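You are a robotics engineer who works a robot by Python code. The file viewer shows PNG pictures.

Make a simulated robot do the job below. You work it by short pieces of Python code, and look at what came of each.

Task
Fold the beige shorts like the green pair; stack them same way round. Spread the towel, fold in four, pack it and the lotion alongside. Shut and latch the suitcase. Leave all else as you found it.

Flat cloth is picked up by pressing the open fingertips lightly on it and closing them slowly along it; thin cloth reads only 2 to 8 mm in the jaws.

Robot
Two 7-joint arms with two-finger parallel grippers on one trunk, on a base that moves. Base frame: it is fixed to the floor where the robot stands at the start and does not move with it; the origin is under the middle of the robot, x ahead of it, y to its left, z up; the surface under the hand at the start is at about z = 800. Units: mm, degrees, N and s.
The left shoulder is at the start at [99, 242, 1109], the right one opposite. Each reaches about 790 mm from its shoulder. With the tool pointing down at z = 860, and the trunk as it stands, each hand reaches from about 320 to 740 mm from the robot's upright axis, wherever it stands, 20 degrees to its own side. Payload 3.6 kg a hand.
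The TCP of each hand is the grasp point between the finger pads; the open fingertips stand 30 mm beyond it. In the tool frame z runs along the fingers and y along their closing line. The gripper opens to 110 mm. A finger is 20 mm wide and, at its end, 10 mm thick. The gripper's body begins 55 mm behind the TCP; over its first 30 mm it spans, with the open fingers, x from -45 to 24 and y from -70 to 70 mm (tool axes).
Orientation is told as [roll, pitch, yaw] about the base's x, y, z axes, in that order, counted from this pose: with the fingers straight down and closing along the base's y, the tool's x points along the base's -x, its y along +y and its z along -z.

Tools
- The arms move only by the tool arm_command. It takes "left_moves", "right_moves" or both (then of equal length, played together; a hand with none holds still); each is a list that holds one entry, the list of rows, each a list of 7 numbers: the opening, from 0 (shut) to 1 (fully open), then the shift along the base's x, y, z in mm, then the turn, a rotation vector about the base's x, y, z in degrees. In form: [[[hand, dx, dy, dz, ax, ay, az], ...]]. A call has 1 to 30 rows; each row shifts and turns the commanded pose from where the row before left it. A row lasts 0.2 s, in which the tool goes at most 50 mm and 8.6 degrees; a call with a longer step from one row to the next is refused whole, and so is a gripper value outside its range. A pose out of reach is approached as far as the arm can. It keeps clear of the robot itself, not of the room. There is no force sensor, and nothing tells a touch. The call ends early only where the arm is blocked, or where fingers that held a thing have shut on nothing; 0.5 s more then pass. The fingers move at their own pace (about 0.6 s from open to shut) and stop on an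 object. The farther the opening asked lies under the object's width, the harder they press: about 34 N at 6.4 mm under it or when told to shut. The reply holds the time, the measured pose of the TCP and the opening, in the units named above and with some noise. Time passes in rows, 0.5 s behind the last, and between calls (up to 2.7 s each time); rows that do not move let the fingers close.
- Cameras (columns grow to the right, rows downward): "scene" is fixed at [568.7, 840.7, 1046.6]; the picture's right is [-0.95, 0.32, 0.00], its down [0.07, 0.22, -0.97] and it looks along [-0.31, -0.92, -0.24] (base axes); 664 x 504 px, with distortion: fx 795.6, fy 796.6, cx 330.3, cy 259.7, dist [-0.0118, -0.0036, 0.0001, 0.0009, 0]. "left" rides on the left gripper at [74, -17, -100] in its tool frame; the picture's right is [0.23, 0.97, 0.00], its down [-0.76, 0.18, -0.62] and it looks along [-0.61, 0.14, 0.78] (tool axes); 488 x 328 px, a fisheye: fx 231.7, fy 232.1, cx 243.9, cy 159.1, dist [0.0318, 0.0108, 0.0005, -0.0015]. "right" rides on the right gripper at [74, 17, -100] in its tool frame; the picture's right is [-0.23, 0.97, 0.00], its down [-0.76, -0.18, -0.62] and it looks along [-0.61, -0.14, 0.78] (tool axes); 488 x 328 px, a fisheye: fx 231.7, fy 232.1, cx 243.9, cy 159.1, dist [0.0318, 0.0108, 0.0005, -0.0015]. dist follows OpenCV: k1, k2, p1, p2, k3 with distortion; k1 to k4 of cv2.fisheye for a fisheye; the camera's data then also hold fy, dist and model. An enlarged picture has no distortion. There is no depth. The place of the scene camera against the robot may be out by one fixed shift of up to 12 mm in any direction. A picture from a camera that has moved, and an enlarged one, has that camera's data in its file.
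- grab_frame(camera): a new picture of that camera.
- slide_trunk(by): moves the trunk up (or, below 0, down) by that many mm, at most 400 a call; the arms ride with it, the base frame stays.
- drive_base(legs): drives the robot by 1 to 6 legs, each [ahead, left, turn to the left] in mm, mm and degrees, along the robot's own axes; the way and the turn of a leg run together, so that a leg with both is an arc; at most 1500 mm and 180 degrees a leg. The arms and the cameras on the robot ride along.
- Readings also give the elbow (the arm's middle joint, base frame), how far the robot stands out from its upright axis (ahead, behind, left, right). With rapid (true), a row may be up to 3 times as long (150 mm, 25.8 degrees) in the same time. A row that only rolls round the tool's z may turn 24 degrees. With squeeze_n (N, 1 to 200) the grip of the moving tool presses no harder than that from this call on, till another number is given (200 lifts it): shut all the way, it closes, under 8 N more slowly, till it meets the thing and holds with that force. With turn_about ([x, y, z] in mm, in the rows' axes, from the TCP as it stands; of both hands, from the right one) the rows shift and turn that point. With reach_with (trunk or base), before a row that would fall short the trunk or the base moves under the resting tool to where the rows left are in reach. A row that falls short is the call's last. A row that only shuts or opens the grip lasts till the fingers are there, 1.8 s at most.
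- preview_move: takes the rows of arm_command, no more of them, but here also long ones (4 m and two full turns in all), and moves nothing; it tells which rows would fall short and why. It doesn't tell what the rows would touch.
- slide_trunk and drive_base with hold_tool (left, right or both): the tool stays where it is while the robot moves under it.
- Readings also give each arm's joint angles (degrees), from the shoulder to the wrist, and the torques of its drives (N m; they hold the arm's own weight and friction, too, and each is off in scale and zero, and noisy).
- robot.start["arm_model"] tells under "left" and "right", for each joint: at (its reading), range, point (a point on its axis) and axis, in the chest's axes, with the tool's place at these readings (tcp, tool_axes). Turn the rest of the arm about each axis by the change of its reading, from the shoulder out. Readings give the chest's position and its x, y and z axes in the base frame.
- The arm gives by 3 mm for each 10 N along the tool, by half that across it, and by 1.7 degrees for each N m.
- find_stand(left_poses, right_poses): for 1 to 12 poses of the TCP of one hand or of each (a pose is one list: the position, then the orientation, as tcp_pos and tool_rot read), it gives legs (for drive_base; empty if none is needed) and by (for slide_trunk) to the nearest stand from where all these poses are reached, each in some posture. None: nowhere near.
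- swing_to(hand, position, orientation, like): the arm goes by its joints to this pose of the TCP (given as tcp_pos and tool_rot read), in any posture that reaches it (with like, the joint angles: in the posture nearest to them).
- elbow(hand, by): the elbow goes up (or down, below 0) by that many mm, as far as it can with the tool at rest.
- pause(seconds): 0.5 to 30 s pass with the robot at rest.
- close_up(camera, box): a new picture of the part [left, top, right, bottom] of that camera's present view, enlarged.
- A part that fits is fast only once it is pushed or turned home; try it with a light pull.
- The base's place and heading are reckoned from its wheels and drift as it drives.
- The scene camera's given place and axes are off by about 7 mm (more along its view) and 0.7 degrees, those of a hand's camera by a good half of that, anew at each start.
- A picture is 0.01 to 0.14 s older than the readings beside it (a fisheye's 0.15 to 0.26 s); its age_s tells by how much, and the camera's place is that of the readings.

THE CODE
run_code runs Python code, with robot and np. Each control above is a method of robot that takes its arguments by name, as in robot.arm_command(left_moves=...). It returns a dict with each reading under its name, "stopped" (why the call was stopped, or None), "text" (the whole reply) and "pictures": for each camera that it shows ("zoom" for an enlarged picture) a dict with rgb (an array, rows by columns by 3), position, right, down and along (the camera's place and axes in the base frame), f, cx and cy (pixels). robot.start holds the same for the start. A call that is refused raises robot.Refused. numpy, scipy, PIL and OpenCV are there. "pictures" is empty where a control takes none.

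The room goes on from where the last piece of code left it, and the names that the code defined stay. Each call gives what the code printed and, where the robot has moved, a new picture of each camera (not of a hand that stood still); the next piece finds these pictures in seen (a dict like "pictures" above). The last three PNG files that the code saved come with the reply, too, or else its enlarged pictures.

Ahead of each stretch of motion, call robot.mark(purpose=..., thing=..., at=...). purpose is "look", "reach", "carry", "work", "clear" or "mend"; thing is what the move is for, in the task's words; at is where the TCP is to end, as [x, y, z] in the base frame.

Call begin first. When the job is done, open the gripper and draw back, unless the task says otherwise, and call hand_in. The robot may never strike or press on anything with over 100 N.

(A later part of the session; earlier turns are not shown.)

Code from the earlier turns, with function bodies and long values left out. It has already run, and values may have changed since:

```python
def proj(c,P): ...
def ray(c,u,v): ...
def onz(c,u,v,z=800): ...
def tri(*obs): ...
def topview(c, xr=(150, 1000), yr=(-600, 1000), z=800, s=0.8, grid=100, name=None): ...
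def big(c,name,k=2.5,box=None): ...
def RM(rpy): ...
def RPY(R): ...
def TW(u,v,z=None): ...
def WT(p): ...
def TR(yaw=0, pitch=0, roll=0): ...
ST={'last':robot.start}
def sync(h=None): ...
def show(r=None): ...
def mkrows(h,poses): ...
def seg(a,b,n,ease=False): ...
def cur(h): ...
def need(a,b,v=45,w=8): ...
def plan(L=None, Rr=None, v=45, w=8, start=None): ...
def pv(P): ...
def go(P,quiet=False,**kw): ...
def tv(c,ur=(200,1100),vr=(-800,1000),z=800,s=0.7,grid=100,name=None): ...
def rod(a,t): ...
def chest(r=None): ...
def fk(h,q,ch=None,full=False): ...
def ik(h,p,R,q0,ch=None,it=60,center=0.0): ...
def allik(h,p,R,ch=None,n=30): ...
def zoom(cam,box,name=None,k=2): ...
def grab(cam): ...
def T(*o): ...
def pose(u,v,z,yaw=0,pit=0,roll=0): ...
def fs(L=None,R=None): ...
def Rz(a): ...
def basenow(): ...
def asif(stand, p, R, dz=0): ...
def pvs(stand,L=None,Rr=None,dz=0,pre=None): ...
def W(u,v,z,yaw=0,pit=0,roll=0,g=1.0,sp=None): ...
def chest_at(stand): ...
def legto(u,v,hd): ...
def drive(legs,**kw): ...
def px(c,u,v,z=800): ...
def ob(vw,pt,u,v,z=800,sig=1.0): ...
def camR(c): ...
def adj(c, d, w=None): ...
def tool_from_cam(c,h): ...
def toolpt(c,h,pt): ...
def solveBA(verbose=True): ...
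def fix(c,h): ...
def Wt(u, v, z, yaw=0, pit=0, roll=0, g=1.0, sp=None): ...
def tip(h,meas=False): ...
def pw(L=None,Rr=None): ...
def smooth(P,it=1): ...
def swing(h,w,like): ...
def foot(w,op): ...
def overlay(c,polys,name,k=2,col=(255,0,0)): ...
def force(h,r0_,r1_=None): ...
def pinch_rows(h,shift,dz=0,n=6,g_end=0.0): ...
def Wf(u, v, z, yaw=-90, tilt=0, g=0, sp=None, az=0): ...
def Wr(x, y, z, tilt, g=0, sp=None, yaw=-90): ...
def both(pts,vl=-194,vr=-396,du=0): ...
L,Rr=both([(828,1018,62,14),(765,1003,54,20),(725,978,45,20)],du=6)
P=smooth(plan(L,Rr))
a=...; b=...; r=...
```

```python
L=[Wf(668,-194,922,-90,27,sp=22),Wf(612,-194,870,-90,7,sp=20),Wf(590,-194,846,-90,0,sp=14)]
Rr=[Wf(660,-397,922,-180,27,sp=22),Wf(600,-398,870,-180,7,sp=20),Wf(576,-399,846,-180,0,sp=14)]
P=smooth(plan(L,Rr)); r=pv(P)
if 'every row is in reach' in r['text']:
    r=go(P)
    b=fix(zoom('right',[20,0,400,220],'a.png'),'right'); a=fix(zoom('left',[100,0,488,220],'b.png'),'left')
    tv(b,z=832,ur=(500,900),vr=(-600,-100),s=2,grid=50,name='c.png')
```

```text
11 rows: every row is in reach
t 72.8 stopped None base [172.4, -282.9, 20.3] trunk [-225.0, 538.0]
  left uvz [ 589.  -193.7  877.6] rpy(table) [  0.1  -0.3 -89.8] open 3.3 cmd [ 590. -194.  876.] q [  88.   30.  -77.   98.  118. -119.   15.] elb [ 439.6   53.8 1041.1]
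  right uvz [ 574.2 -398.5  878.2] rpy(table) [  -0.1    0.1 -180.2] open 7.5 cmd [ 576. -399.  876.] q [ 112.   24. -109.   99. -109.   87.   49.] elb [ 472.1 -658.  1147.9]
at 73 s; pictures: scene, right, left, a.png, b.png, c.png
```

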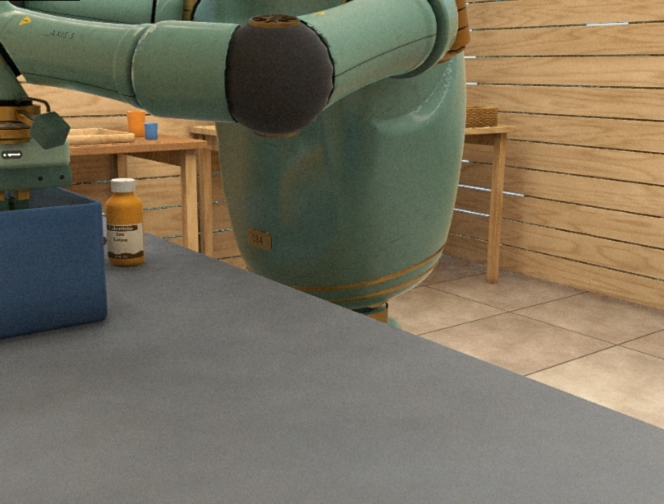

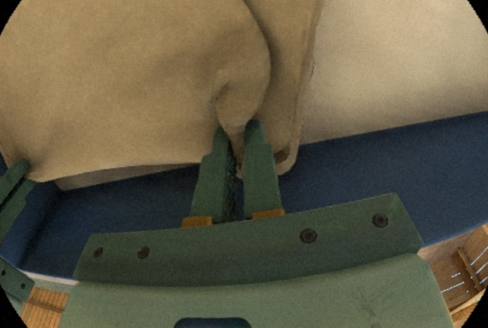

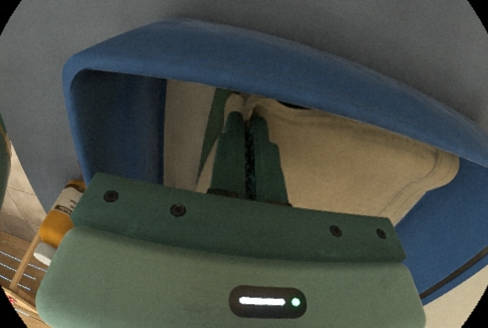

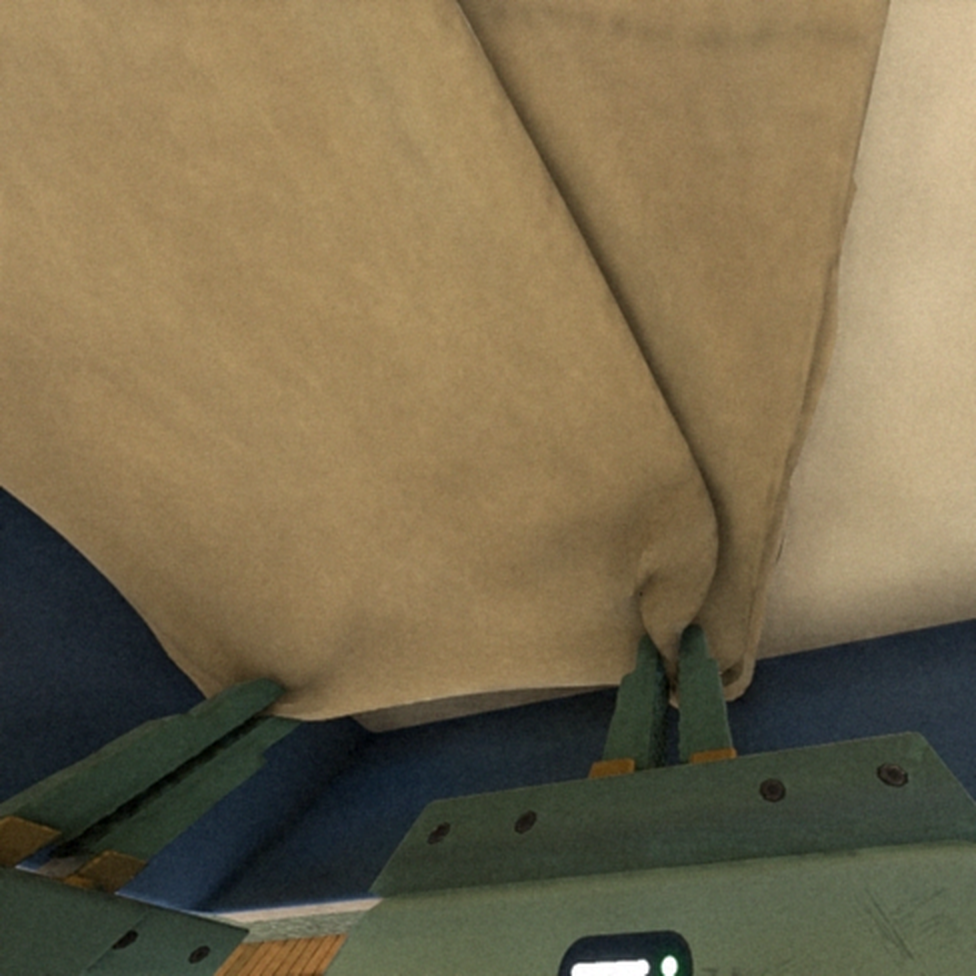

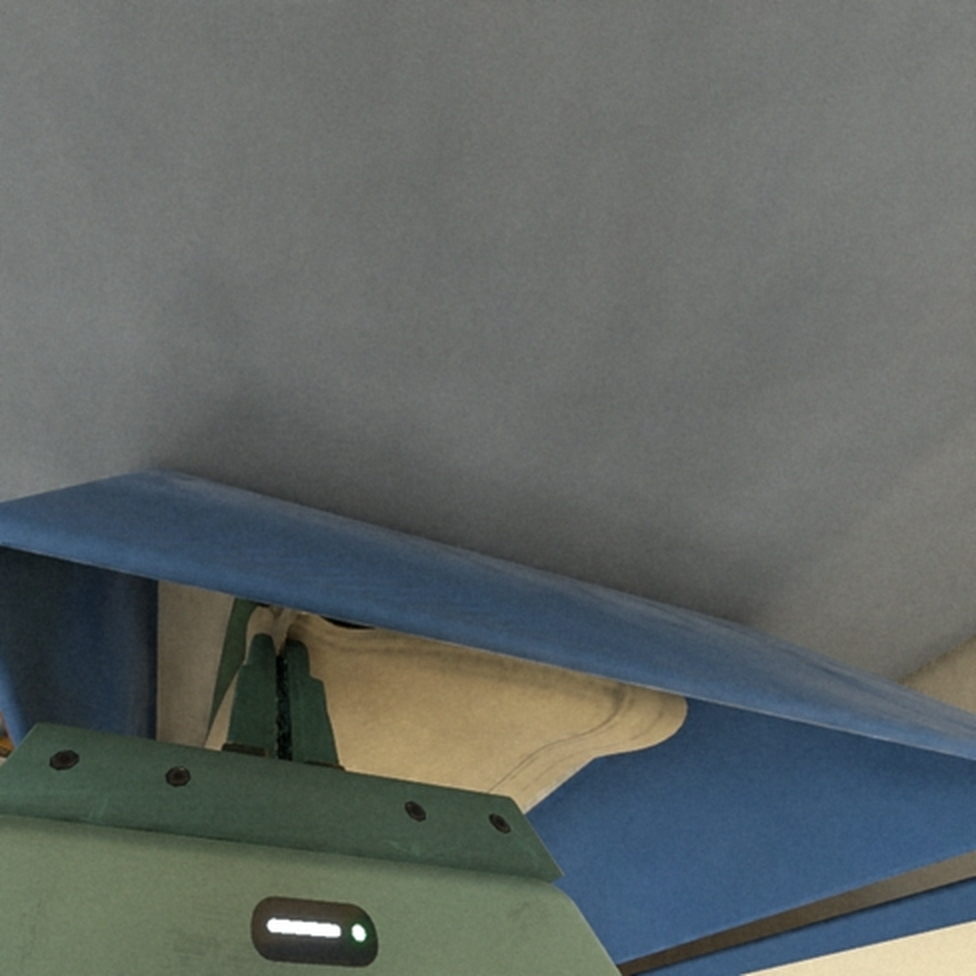

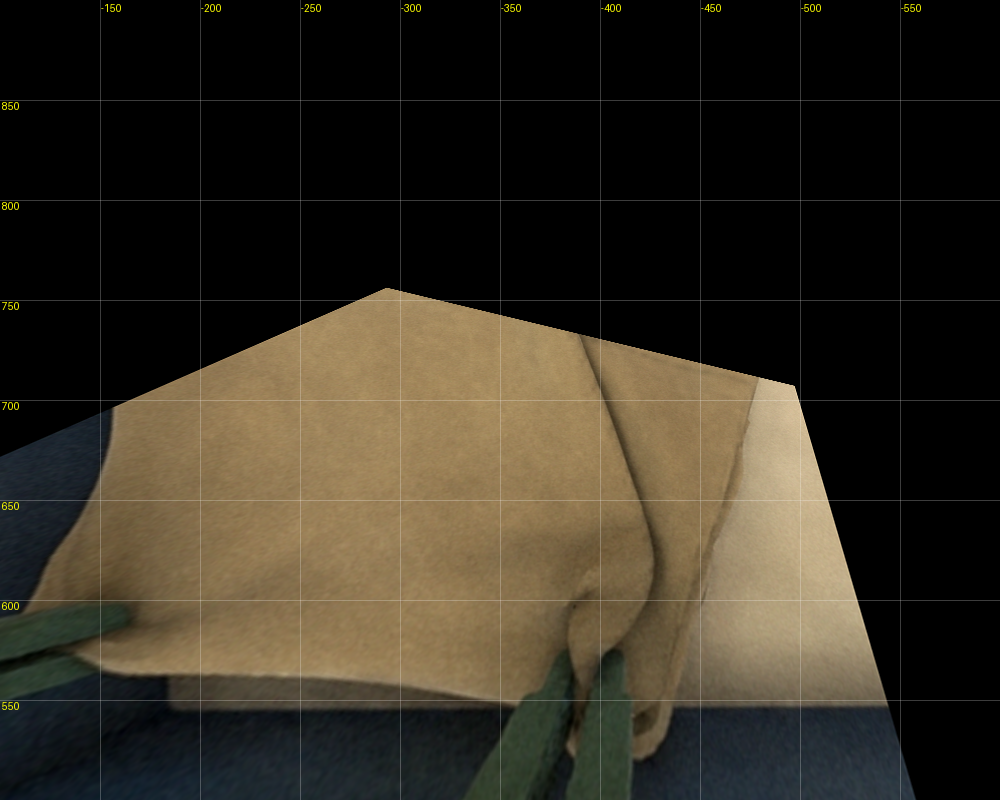

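```python
L=[Wf(590,-194,848,-90,0,g=.22),Wf(590,-194,856,-90,0,g=.22,sp=14),Wf(592,-194,930,-85,0,g=.3,sp=30),Wf(620,-170,1050,-55,8,g=.5)]
Rr=[Wf(578,-411,850,-180,0,g=.32),Wf(580,-448,848,-180,0,g=.32,sp=14),Wf(590,-455,930,-170,0,g=.35,sp=30),Wf(620,-440,1050,-115,8,g=.5)]
P=plan(L,Rr); r=pv(P)
if 'every row is in reach' in r['text']:
    robot.mark(purpose='clear',thing='beige shorts',at=Rr[-1][0].tolist())
    r=go(P)
    b=fix(zoom('right',[20,0,468,220],'a.png'),'right'); a=fix(zoom('left',[20,0,460,220],'b.png'),'left')
    tv(a,z=835,ur=(500,900),vr=(-600,-100),s=2,grid=50,name='c.png')
```

```text
14 rows: every row is in reach
t 76.1 stopped None base [172.3, -283.0, 20.3] trunk [-225.0, 538.0]
  left uvz [ 614.5 -169.3 1080.3] rpy(table) [  6.7  -4.8 -55.1] open 54.6 cmd [ 615.8 -170.  1079.7] q [ 120.   31.  -84.   92.  141. -124.   49.] elb [ 430.7   62.1 1192. ]
  right uvz [ 614.4 -439.9 1080.7] rpy(table) [   7.4    3.3 -114.8] open 55.5 cmd [ 615.8 -440.  1079.7] q [ 138.   27. -109.   92.  -98.  101.  -36.] elb [ 421.8 -677.6 1266.1]
at 76 s; pictures: scene, right, left, a.png, b.png, c.png
```

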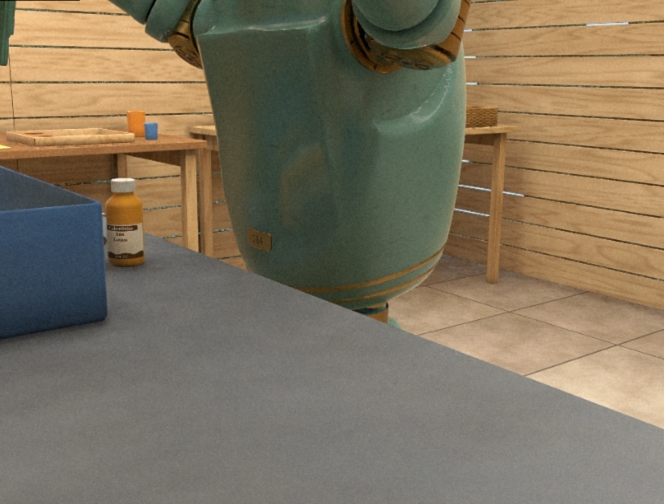

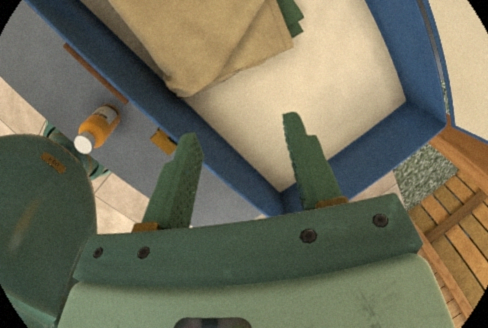

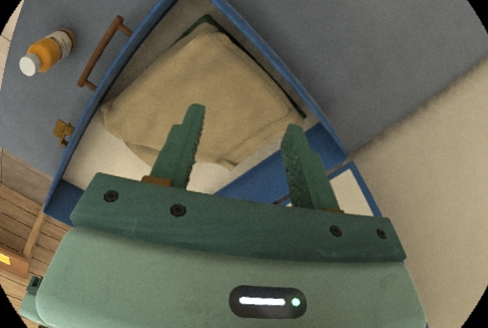

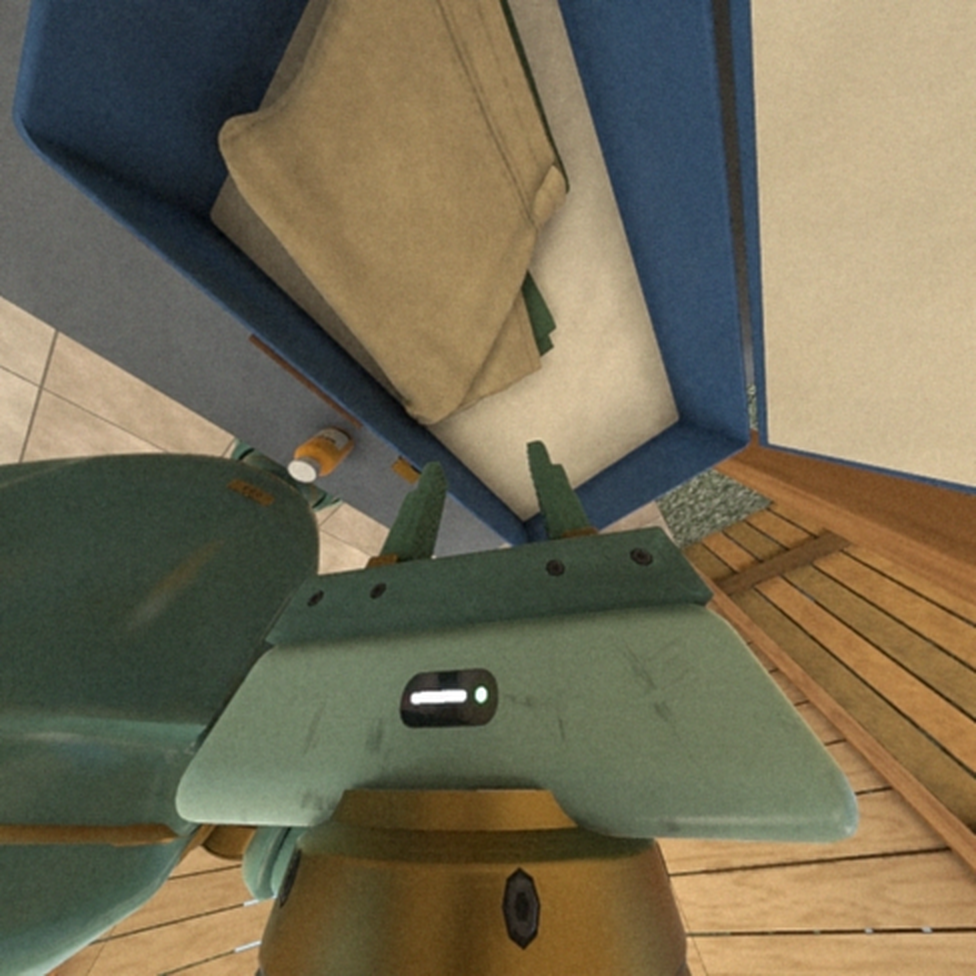

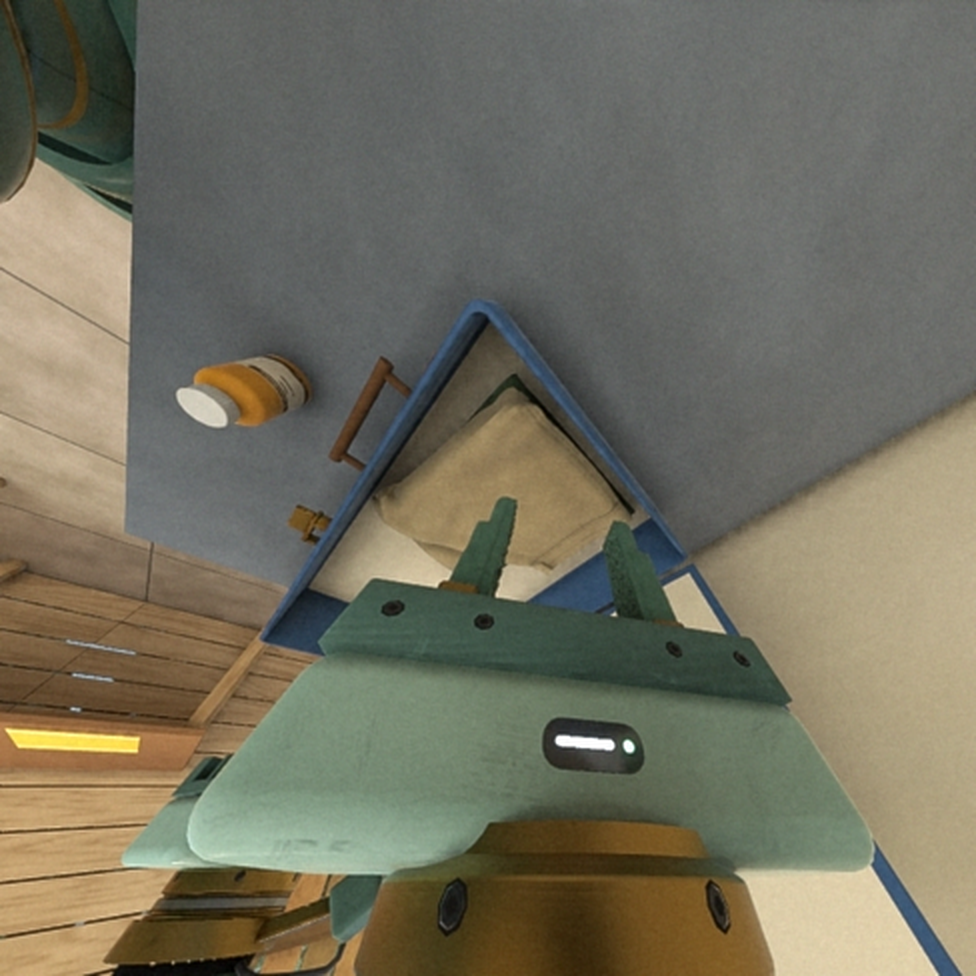

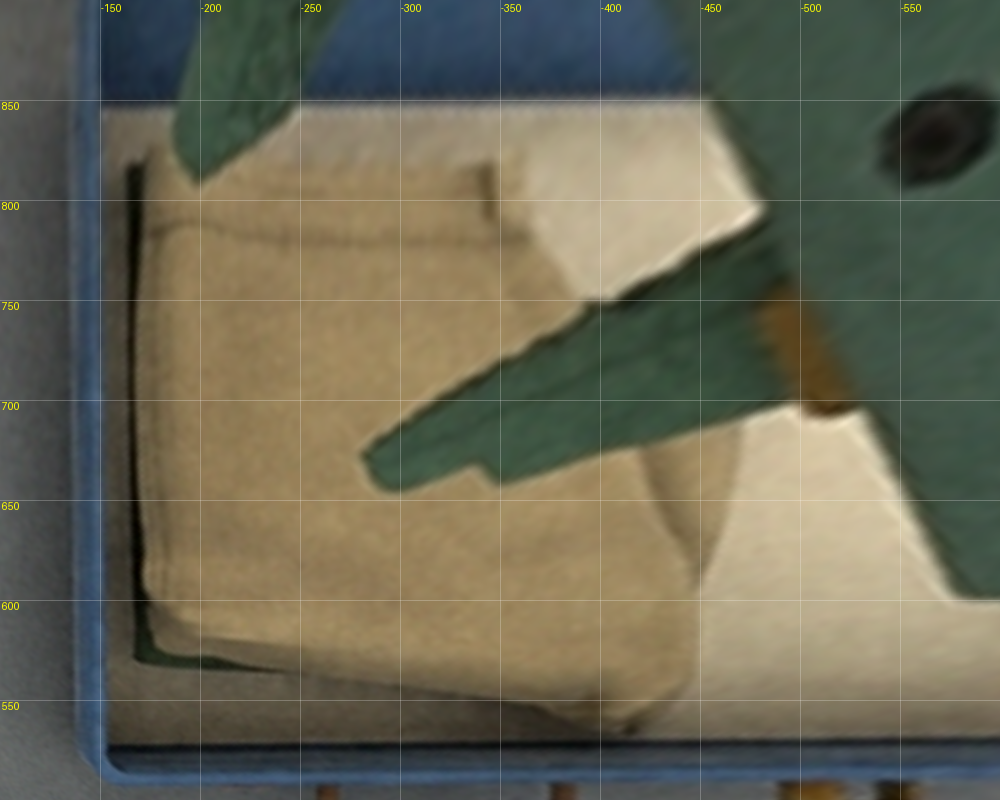

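```python
la1=fix(zoom('left',[45,110,85,150],'a.png'),'left'); la2=fix(zoom('right',[140,120,185,165],'b.png'),'right')
b=fix(zoom('right',[100,0,320,120]),'right'); tv(b,z=830,ur=(500,900),vr=(-600,-100),s=2,grid=50,name='c.png')
lo1=fix(zoom('left',[10,15,90,90]),'left'); lo2=fix(zoom('right',[65,95,130,160]),'right')
```

```text
at 76 s; pictures: a.png, b.png, c.png
```

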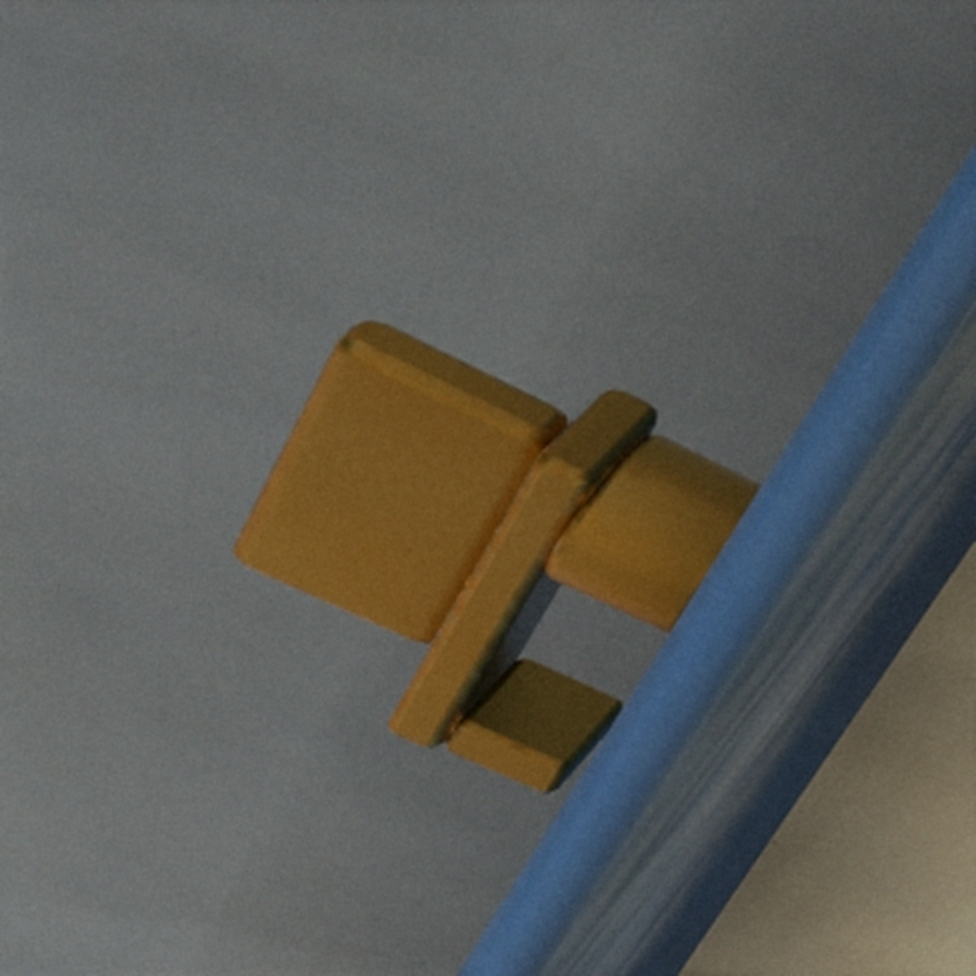

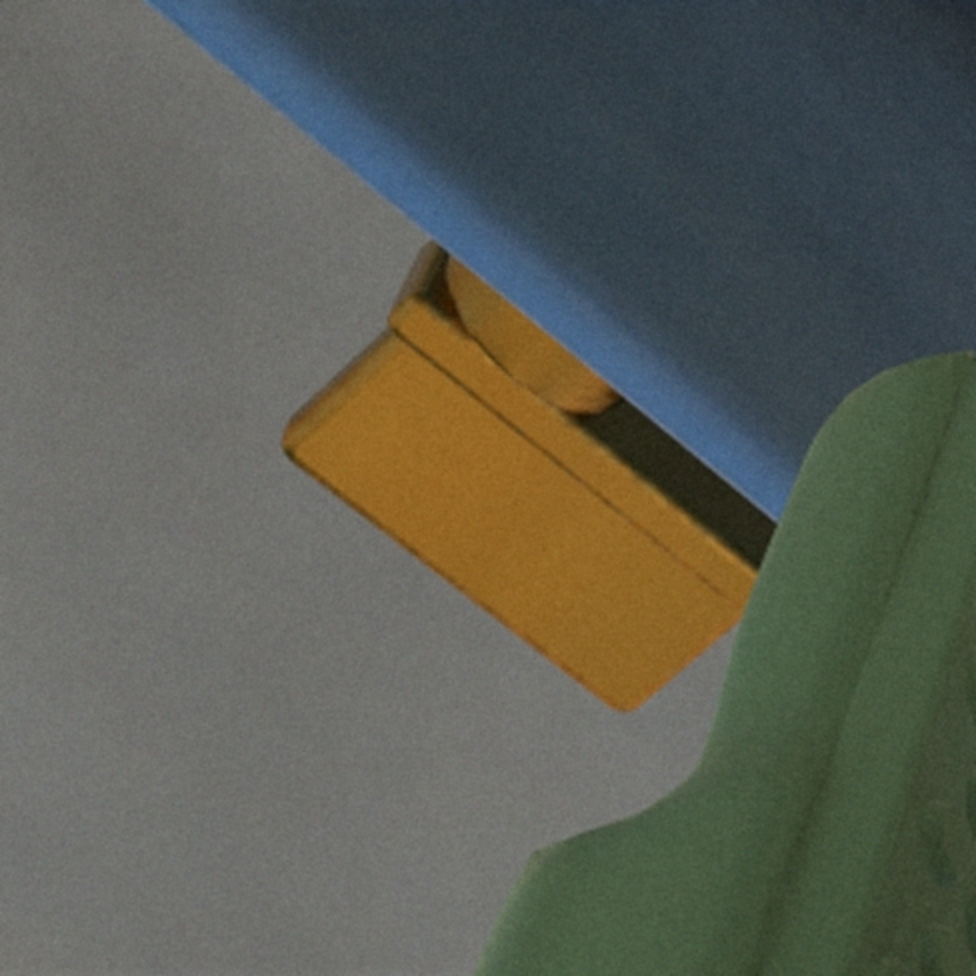

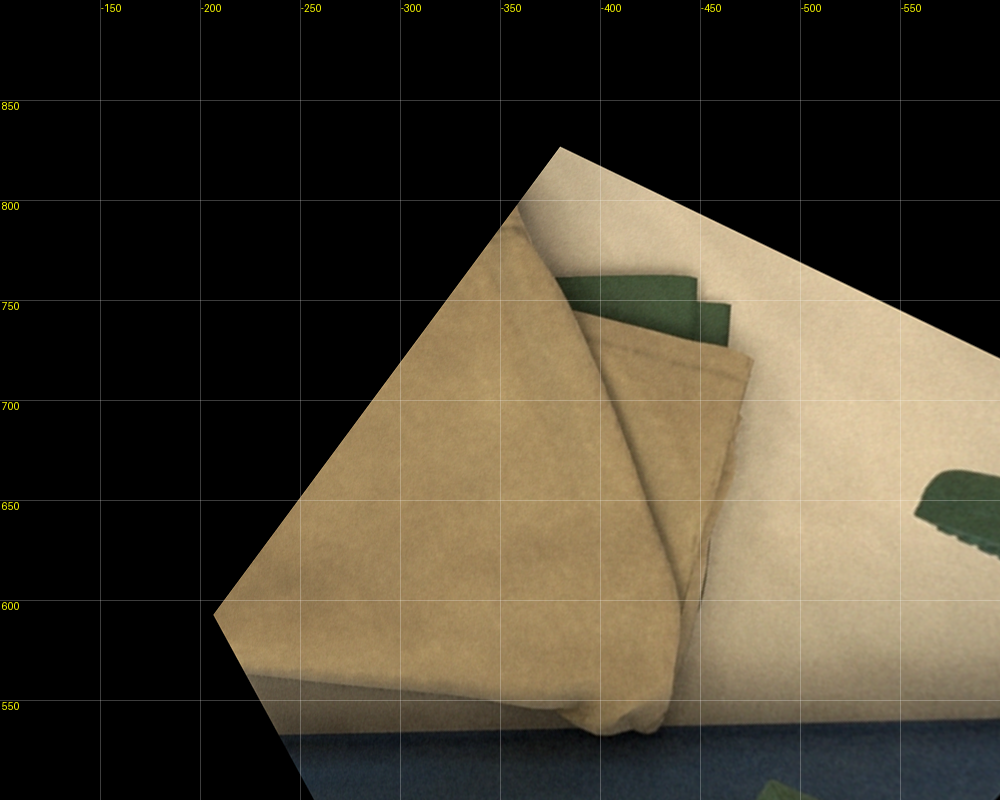

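```python
robot.mark(purpose='reach',thing='towel',at=TW(600,680,900).tolist())
r=drive([legto(75,520,0)])
t1=fix(zoom('left',[130,0,360,190],'a.png'),'left')
tv(t1,z=820,ur=(450,850),vr=(480,880),s=2.4,grid=50,name='b.png')
```

```text
t 80.7 stopped None base [-100.5, 506.5, 18.7] trunk [-225.0, 538.0]
  left uvz [ 619.9  655.6 1080.1] rpy(table) [  6.7  -4.8 -56.7] open 54.6 cmd [ 619.9  655.6 1080.1] q [ 120.   31.  -84.   92.  141. -124.   49.] elb [ 441.5  891.  1191.1]
  right uvz [ 612.9  385.3 1081. ] rpy(table) [   7.4    3.2 -116.3] open 55.5 cmd [ 612.9  385.3 1081. ] q [ 138.   27. -109.   92.  -98.  101.  -35.] elb [ 414.3  151.7 1265.9]
  stand [ 72.6 511.3] -0.6
at 81 s; pictures: scene, right, left, a.png, b.png
```

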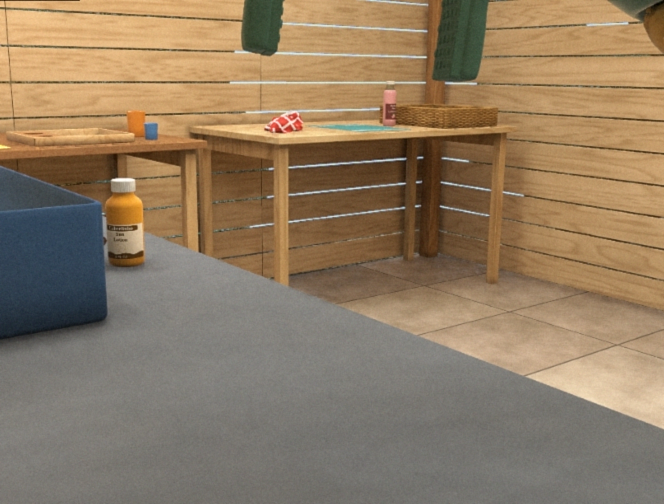

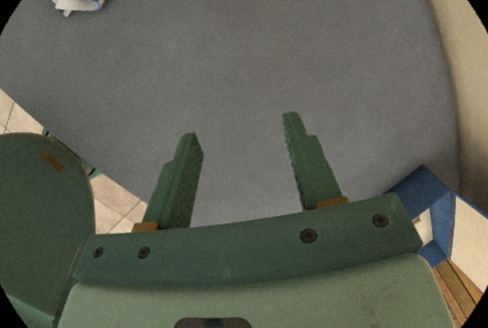

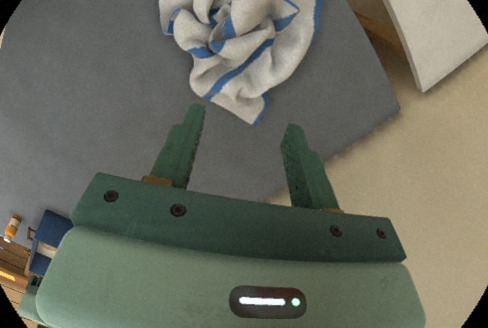

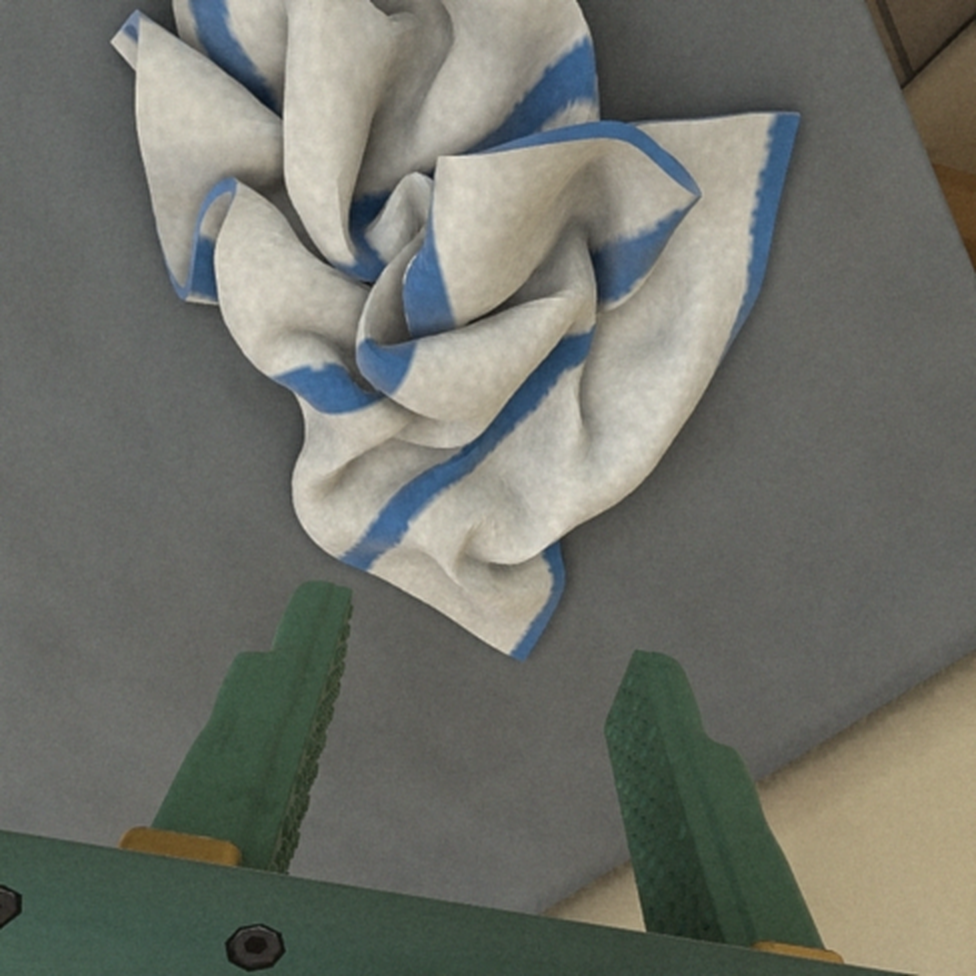

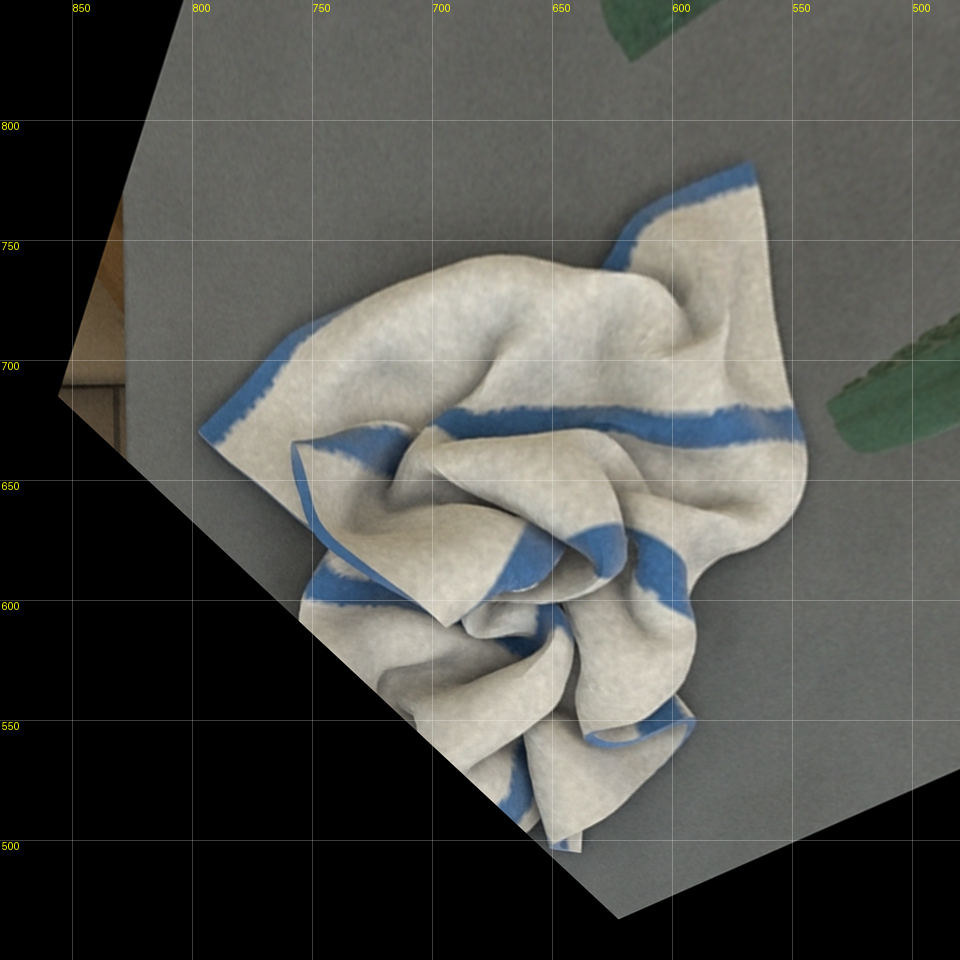

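```python
Cc=WT(onz(t1,522/2,659/2,804)); Dc=WT(onz(t1,800/2,112/2,804))
print('C',Cc,'end',WT(onz(t1,563/2,590/2,804)),'side',WT(onz(t1,420/2,600/2,806)))
print('D',Dc,'end',WT(onz(t1,762/2,285/2,804)),'side',WT(onz(t1,650/2,122/2,804)))
print('table left edge',WT(onz(t1,905/2,95/2,800)))
ch=chest()
for t in (20,25,30,35):
    w=Wf(765,580,806,-163,t,az=17); print(t,ik('right',w[0],w[1],[100,0,-100,50,-115,85,10],ch,center=.1))
w=Wf(665,775,803,48,0); print(ik('left',w[0],w[1],[85,20,-80,70,110,-110,140],ch,center=.1))
t2=fix(zoom('left',[215,50,300,135],'a.png'),'left'); t3=fix(zoom('right',[30,0,130,40],'b.png'),'right')
t4=fix(zoom('left',[150,0,340,60],'c.png'),'left')
```

```text
C [792.4 561.3 804. ] end [773.1 608.5 804. ] side [719.  549.7 806. ]
D [675.9 802.  804. ] end [717.6 763.5 804. ] side [638.6 758.4 804. ]
table left edge [701.1 835.3 800. ]
20 (array([  93.6,  -22.8,  -99.2,   12.4, -113.5,   72.4,    0.6]), np.float64(0.2415204212593984), array([ 281.2,  540.4, 1058.7]))
25 (array([  95.8,  -11.5, -102.6,   37.3, -119. ,   66.9,   19.6]), np.float64(0.00012976116808642327), array([ 323.4,  494.4, 1064.5]))
30 (array([  96.7,   -7.2, -105.1,   47.6, -124.2,   62. ,   31.2]), np.float64(9.518675214776265e-06), array([ 337.1,  474.6, 1067.2]))
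35 (array([  97.4,   -4.4, -107.7,   55. , -130.4,   57.8,   42.1]), np.float64(3.827157769620148e-05), array([ 345.2,  461.1, 1069.3]))
(array([  86. ,   39.8,  -78.3,   79.2,  111.3, -107.1,  120.5]), np.float64(1.1465342811798503e-05), array([  90.4, 1018.3, 1038.1]))
at 81 s; pictures: a.png, b.png, c.png
```

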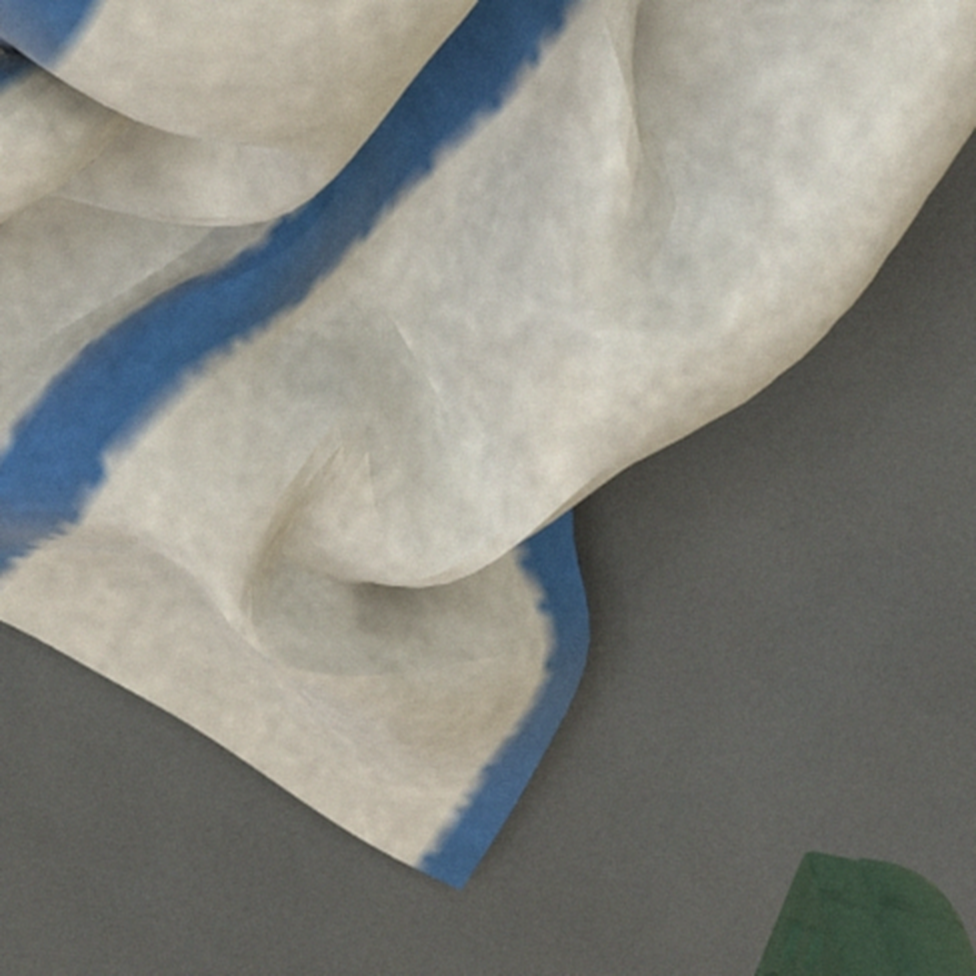

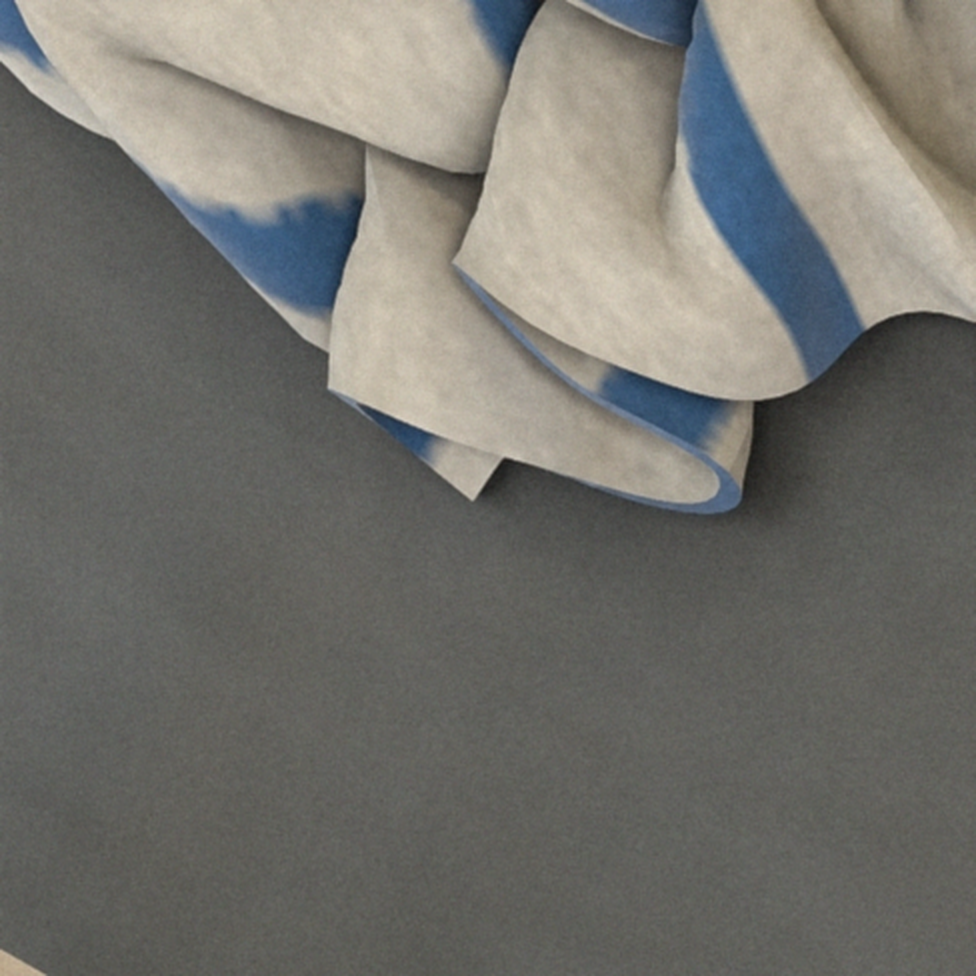

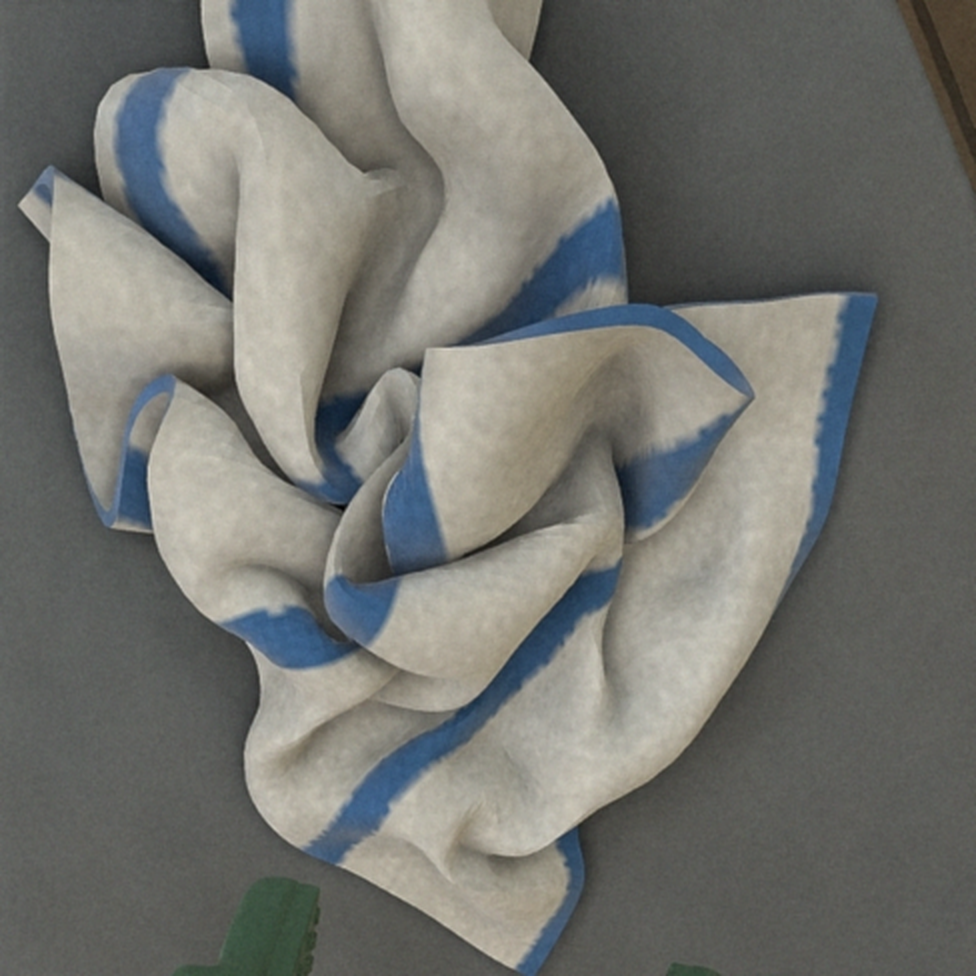

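```python
L=[Wf(672,752,930,25,0,g=.42),Wf(681,770,845,48,0,g=.39,sp=28)]
Rr=[Wf(745,560,930,-155,24,g=.42,az=15),Wf(769,583,848,-165,27,g=.39,az=15,sp=28)]
P=smooth(plan(L,Rr)); r=pv(P)
pw(L+[Wf(681,770,801,48,0)],Rr+[Wf(771,584,805,-165,27,az=15)])
if 'every row is in reach' in r['text']:
    robot.mark(purpose='reach',thing='towel',at=Wf(681,770,801,48,0)[0].tolist())
    r=go(P)
    a=fix(zoom('left',[140,20,350,190]),'left'); b=fix(zoom('right',[140,30,350,200]),'right')
    overlay(a,foot(Wf(681,770,803,48,0),43),'a.png'); overlay(b,foot(Wf(771,584,807,-165,27,az=15),43),'b.png')
```

```text
15 rows: every row is in reach
every row is in reach
t 84.5 stopped None base [-100.3, 506.0, 18.7] trunk [-225.0, 538.0]
  left uvz [680.8 768.4 874.8] rpy(table) [ 0.2  0.2 48.1] open 42.6 cmd [681. 770. 875.] q [ 107.   37. -106.   76.  125.  -94.  114.] elb [ 438.7  917.4 1119.9]
  right uvz [756.1 577.6 875. ] rpy(table) [  -0.1   26.9 -164.7] open 43.5 cmd [755.8 579.5 874.7] q [ 102.  -10. -106.   43. -116.   68.   25.] elb [ 473.2  350.3 1095.9]
at 84 s; pictures: scene, right, left, a.png, b.png
```

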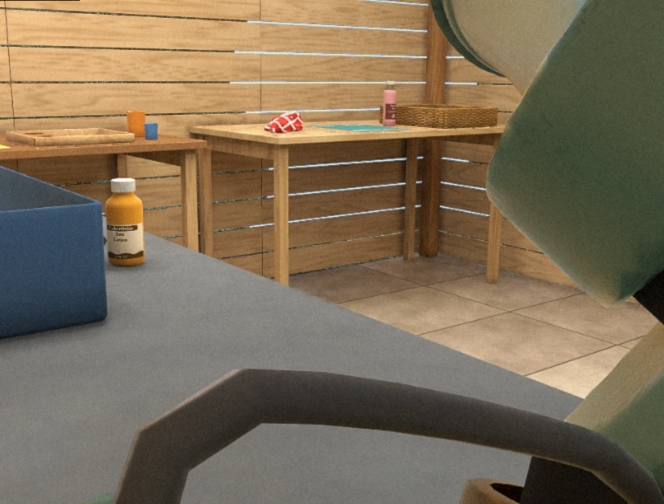

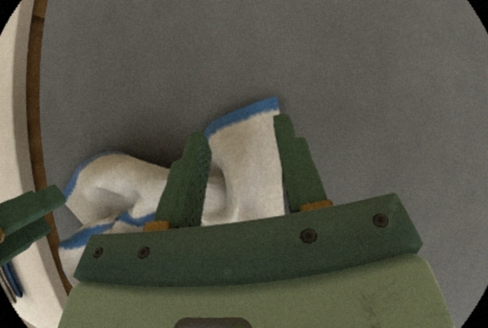

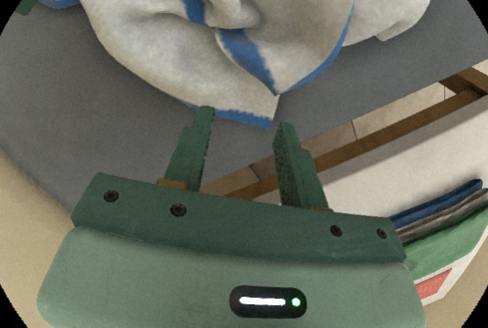

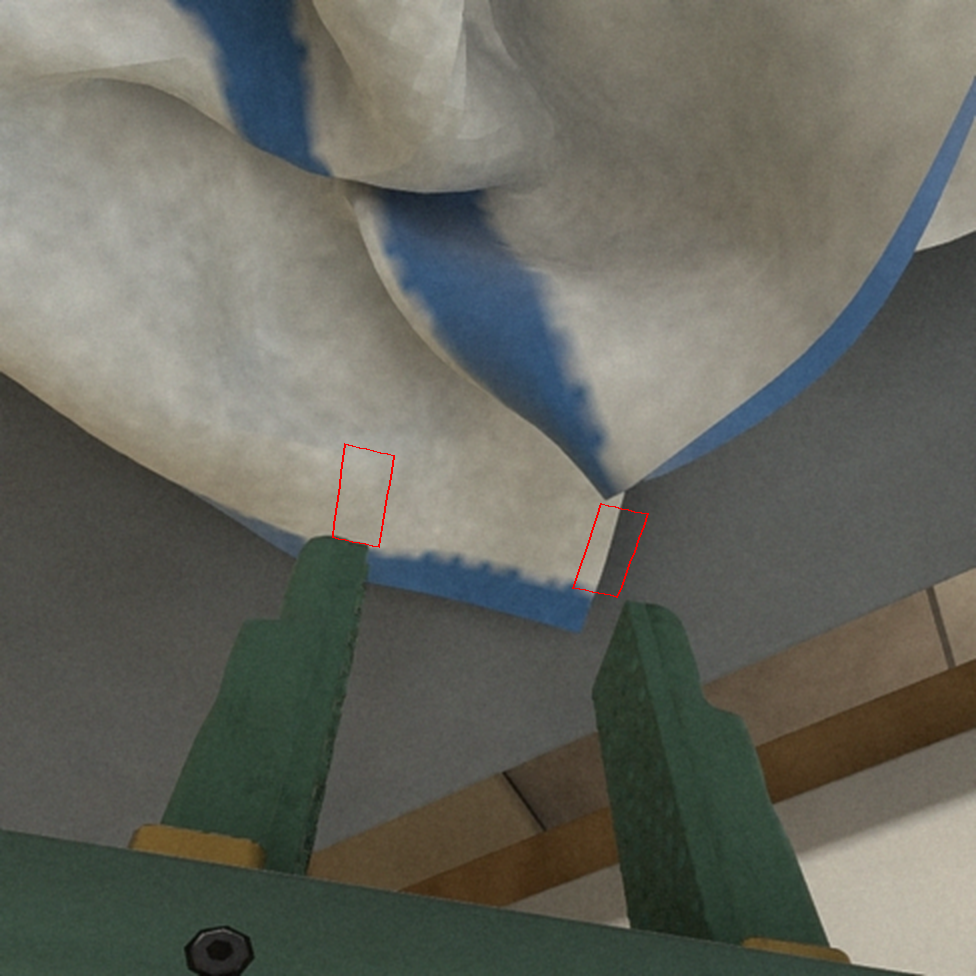

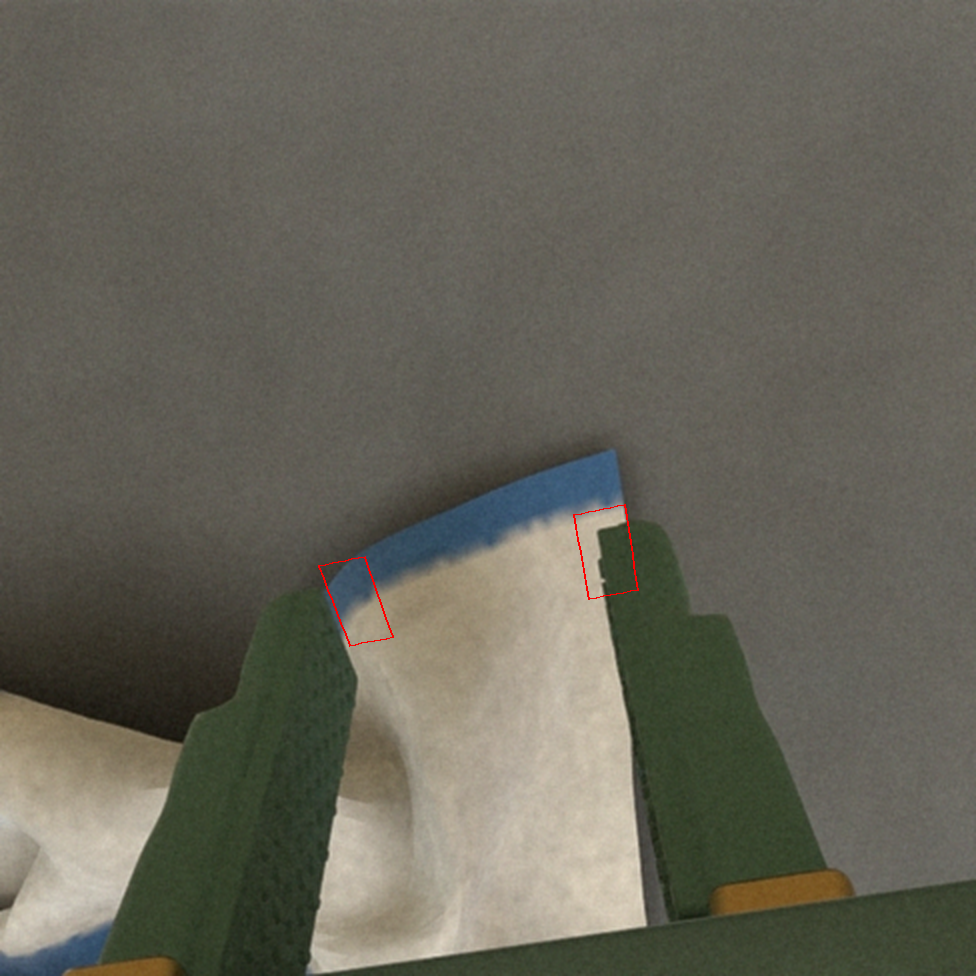

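```python
pA,e=tri((t4,752/2,398/2),(a,605/2,497/2)); print(WT(pA),e)
w=Wf(681,770,803,48,0); print('in tool axes from tip',w[1].T@(pA-(w[0]+30*w[1][:,2])))
print('D',T((t4,877/2,293/2),(a,580/2,631/2)),'C',T((t2,463/2,890/2),(b,614/2,450/2)))
```

```text
[653.3 752.6 857. ] [0.5, 0.5]
in tool axes from tip [ 31.5   9.  -54. ]
D (array([674.9, 801.4, 805.4]), [0.4, 0.4]) C (array([798.6, 558.4, 798.6]), [0.1, 0.1])
at 84 s; pictures: none, as the robot has not moved
```

```python
free=ST['last']
L=[Wf(682,772,812,48,0,g=.39,sp=16),Wf(682,772,799,48,0,g=.39,sp=6)]
Rr=[Wf(772,578,819,-165,27,g=.39,az=15,sp=16),Wf(772,578,806,-165,27,g=.39,az=15,sp=6)]
r=go(plan(L,Rr))
for h in ('left','right'): print(h,'tip',tip(h,True),'cmd',tip(h),'F',force(h,free))
```

```text
t 86.5 stopped None base [-100.3, 506.0, 18.7] trunk [-225.0, 538.0]
  left uvz [681.8 770.  832.4] rpy(table) [-0.1  0.1 48. ] open 42.6 cmd [682. 772. 829.] q [ 102.   36. -105.   73.  120.  -89.  111.] elb [ 441.8  913.2 1096. ]
  right uvz [758.5 572.6 839. ] rpy(table) [  -0.3   27.8 -165.3] open 42.3 cmd [758.8 574.5 832.7] q [  98.  -11. -107.   40. -117.   63.   26.] elb [ 470.3  353.3 1072. ]
left tip [681.8 769.9 802.4] cmd [682. 772. 799.] F (array([ 1.5, -0.4,  3.3]), [-1.81, 0.14, -1.82, 0.45, 0.04, 0.08, 0.06])
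right tip [772.  576.3 812.5] cmd [772. 578. 806.] F (array([-1.8, -2.2, 13.7]), [-7.62, -0.87, -2.57, 0.81, 0.57, 0.94, -0.1])
at 87 s; pictures: scene, right, left
```

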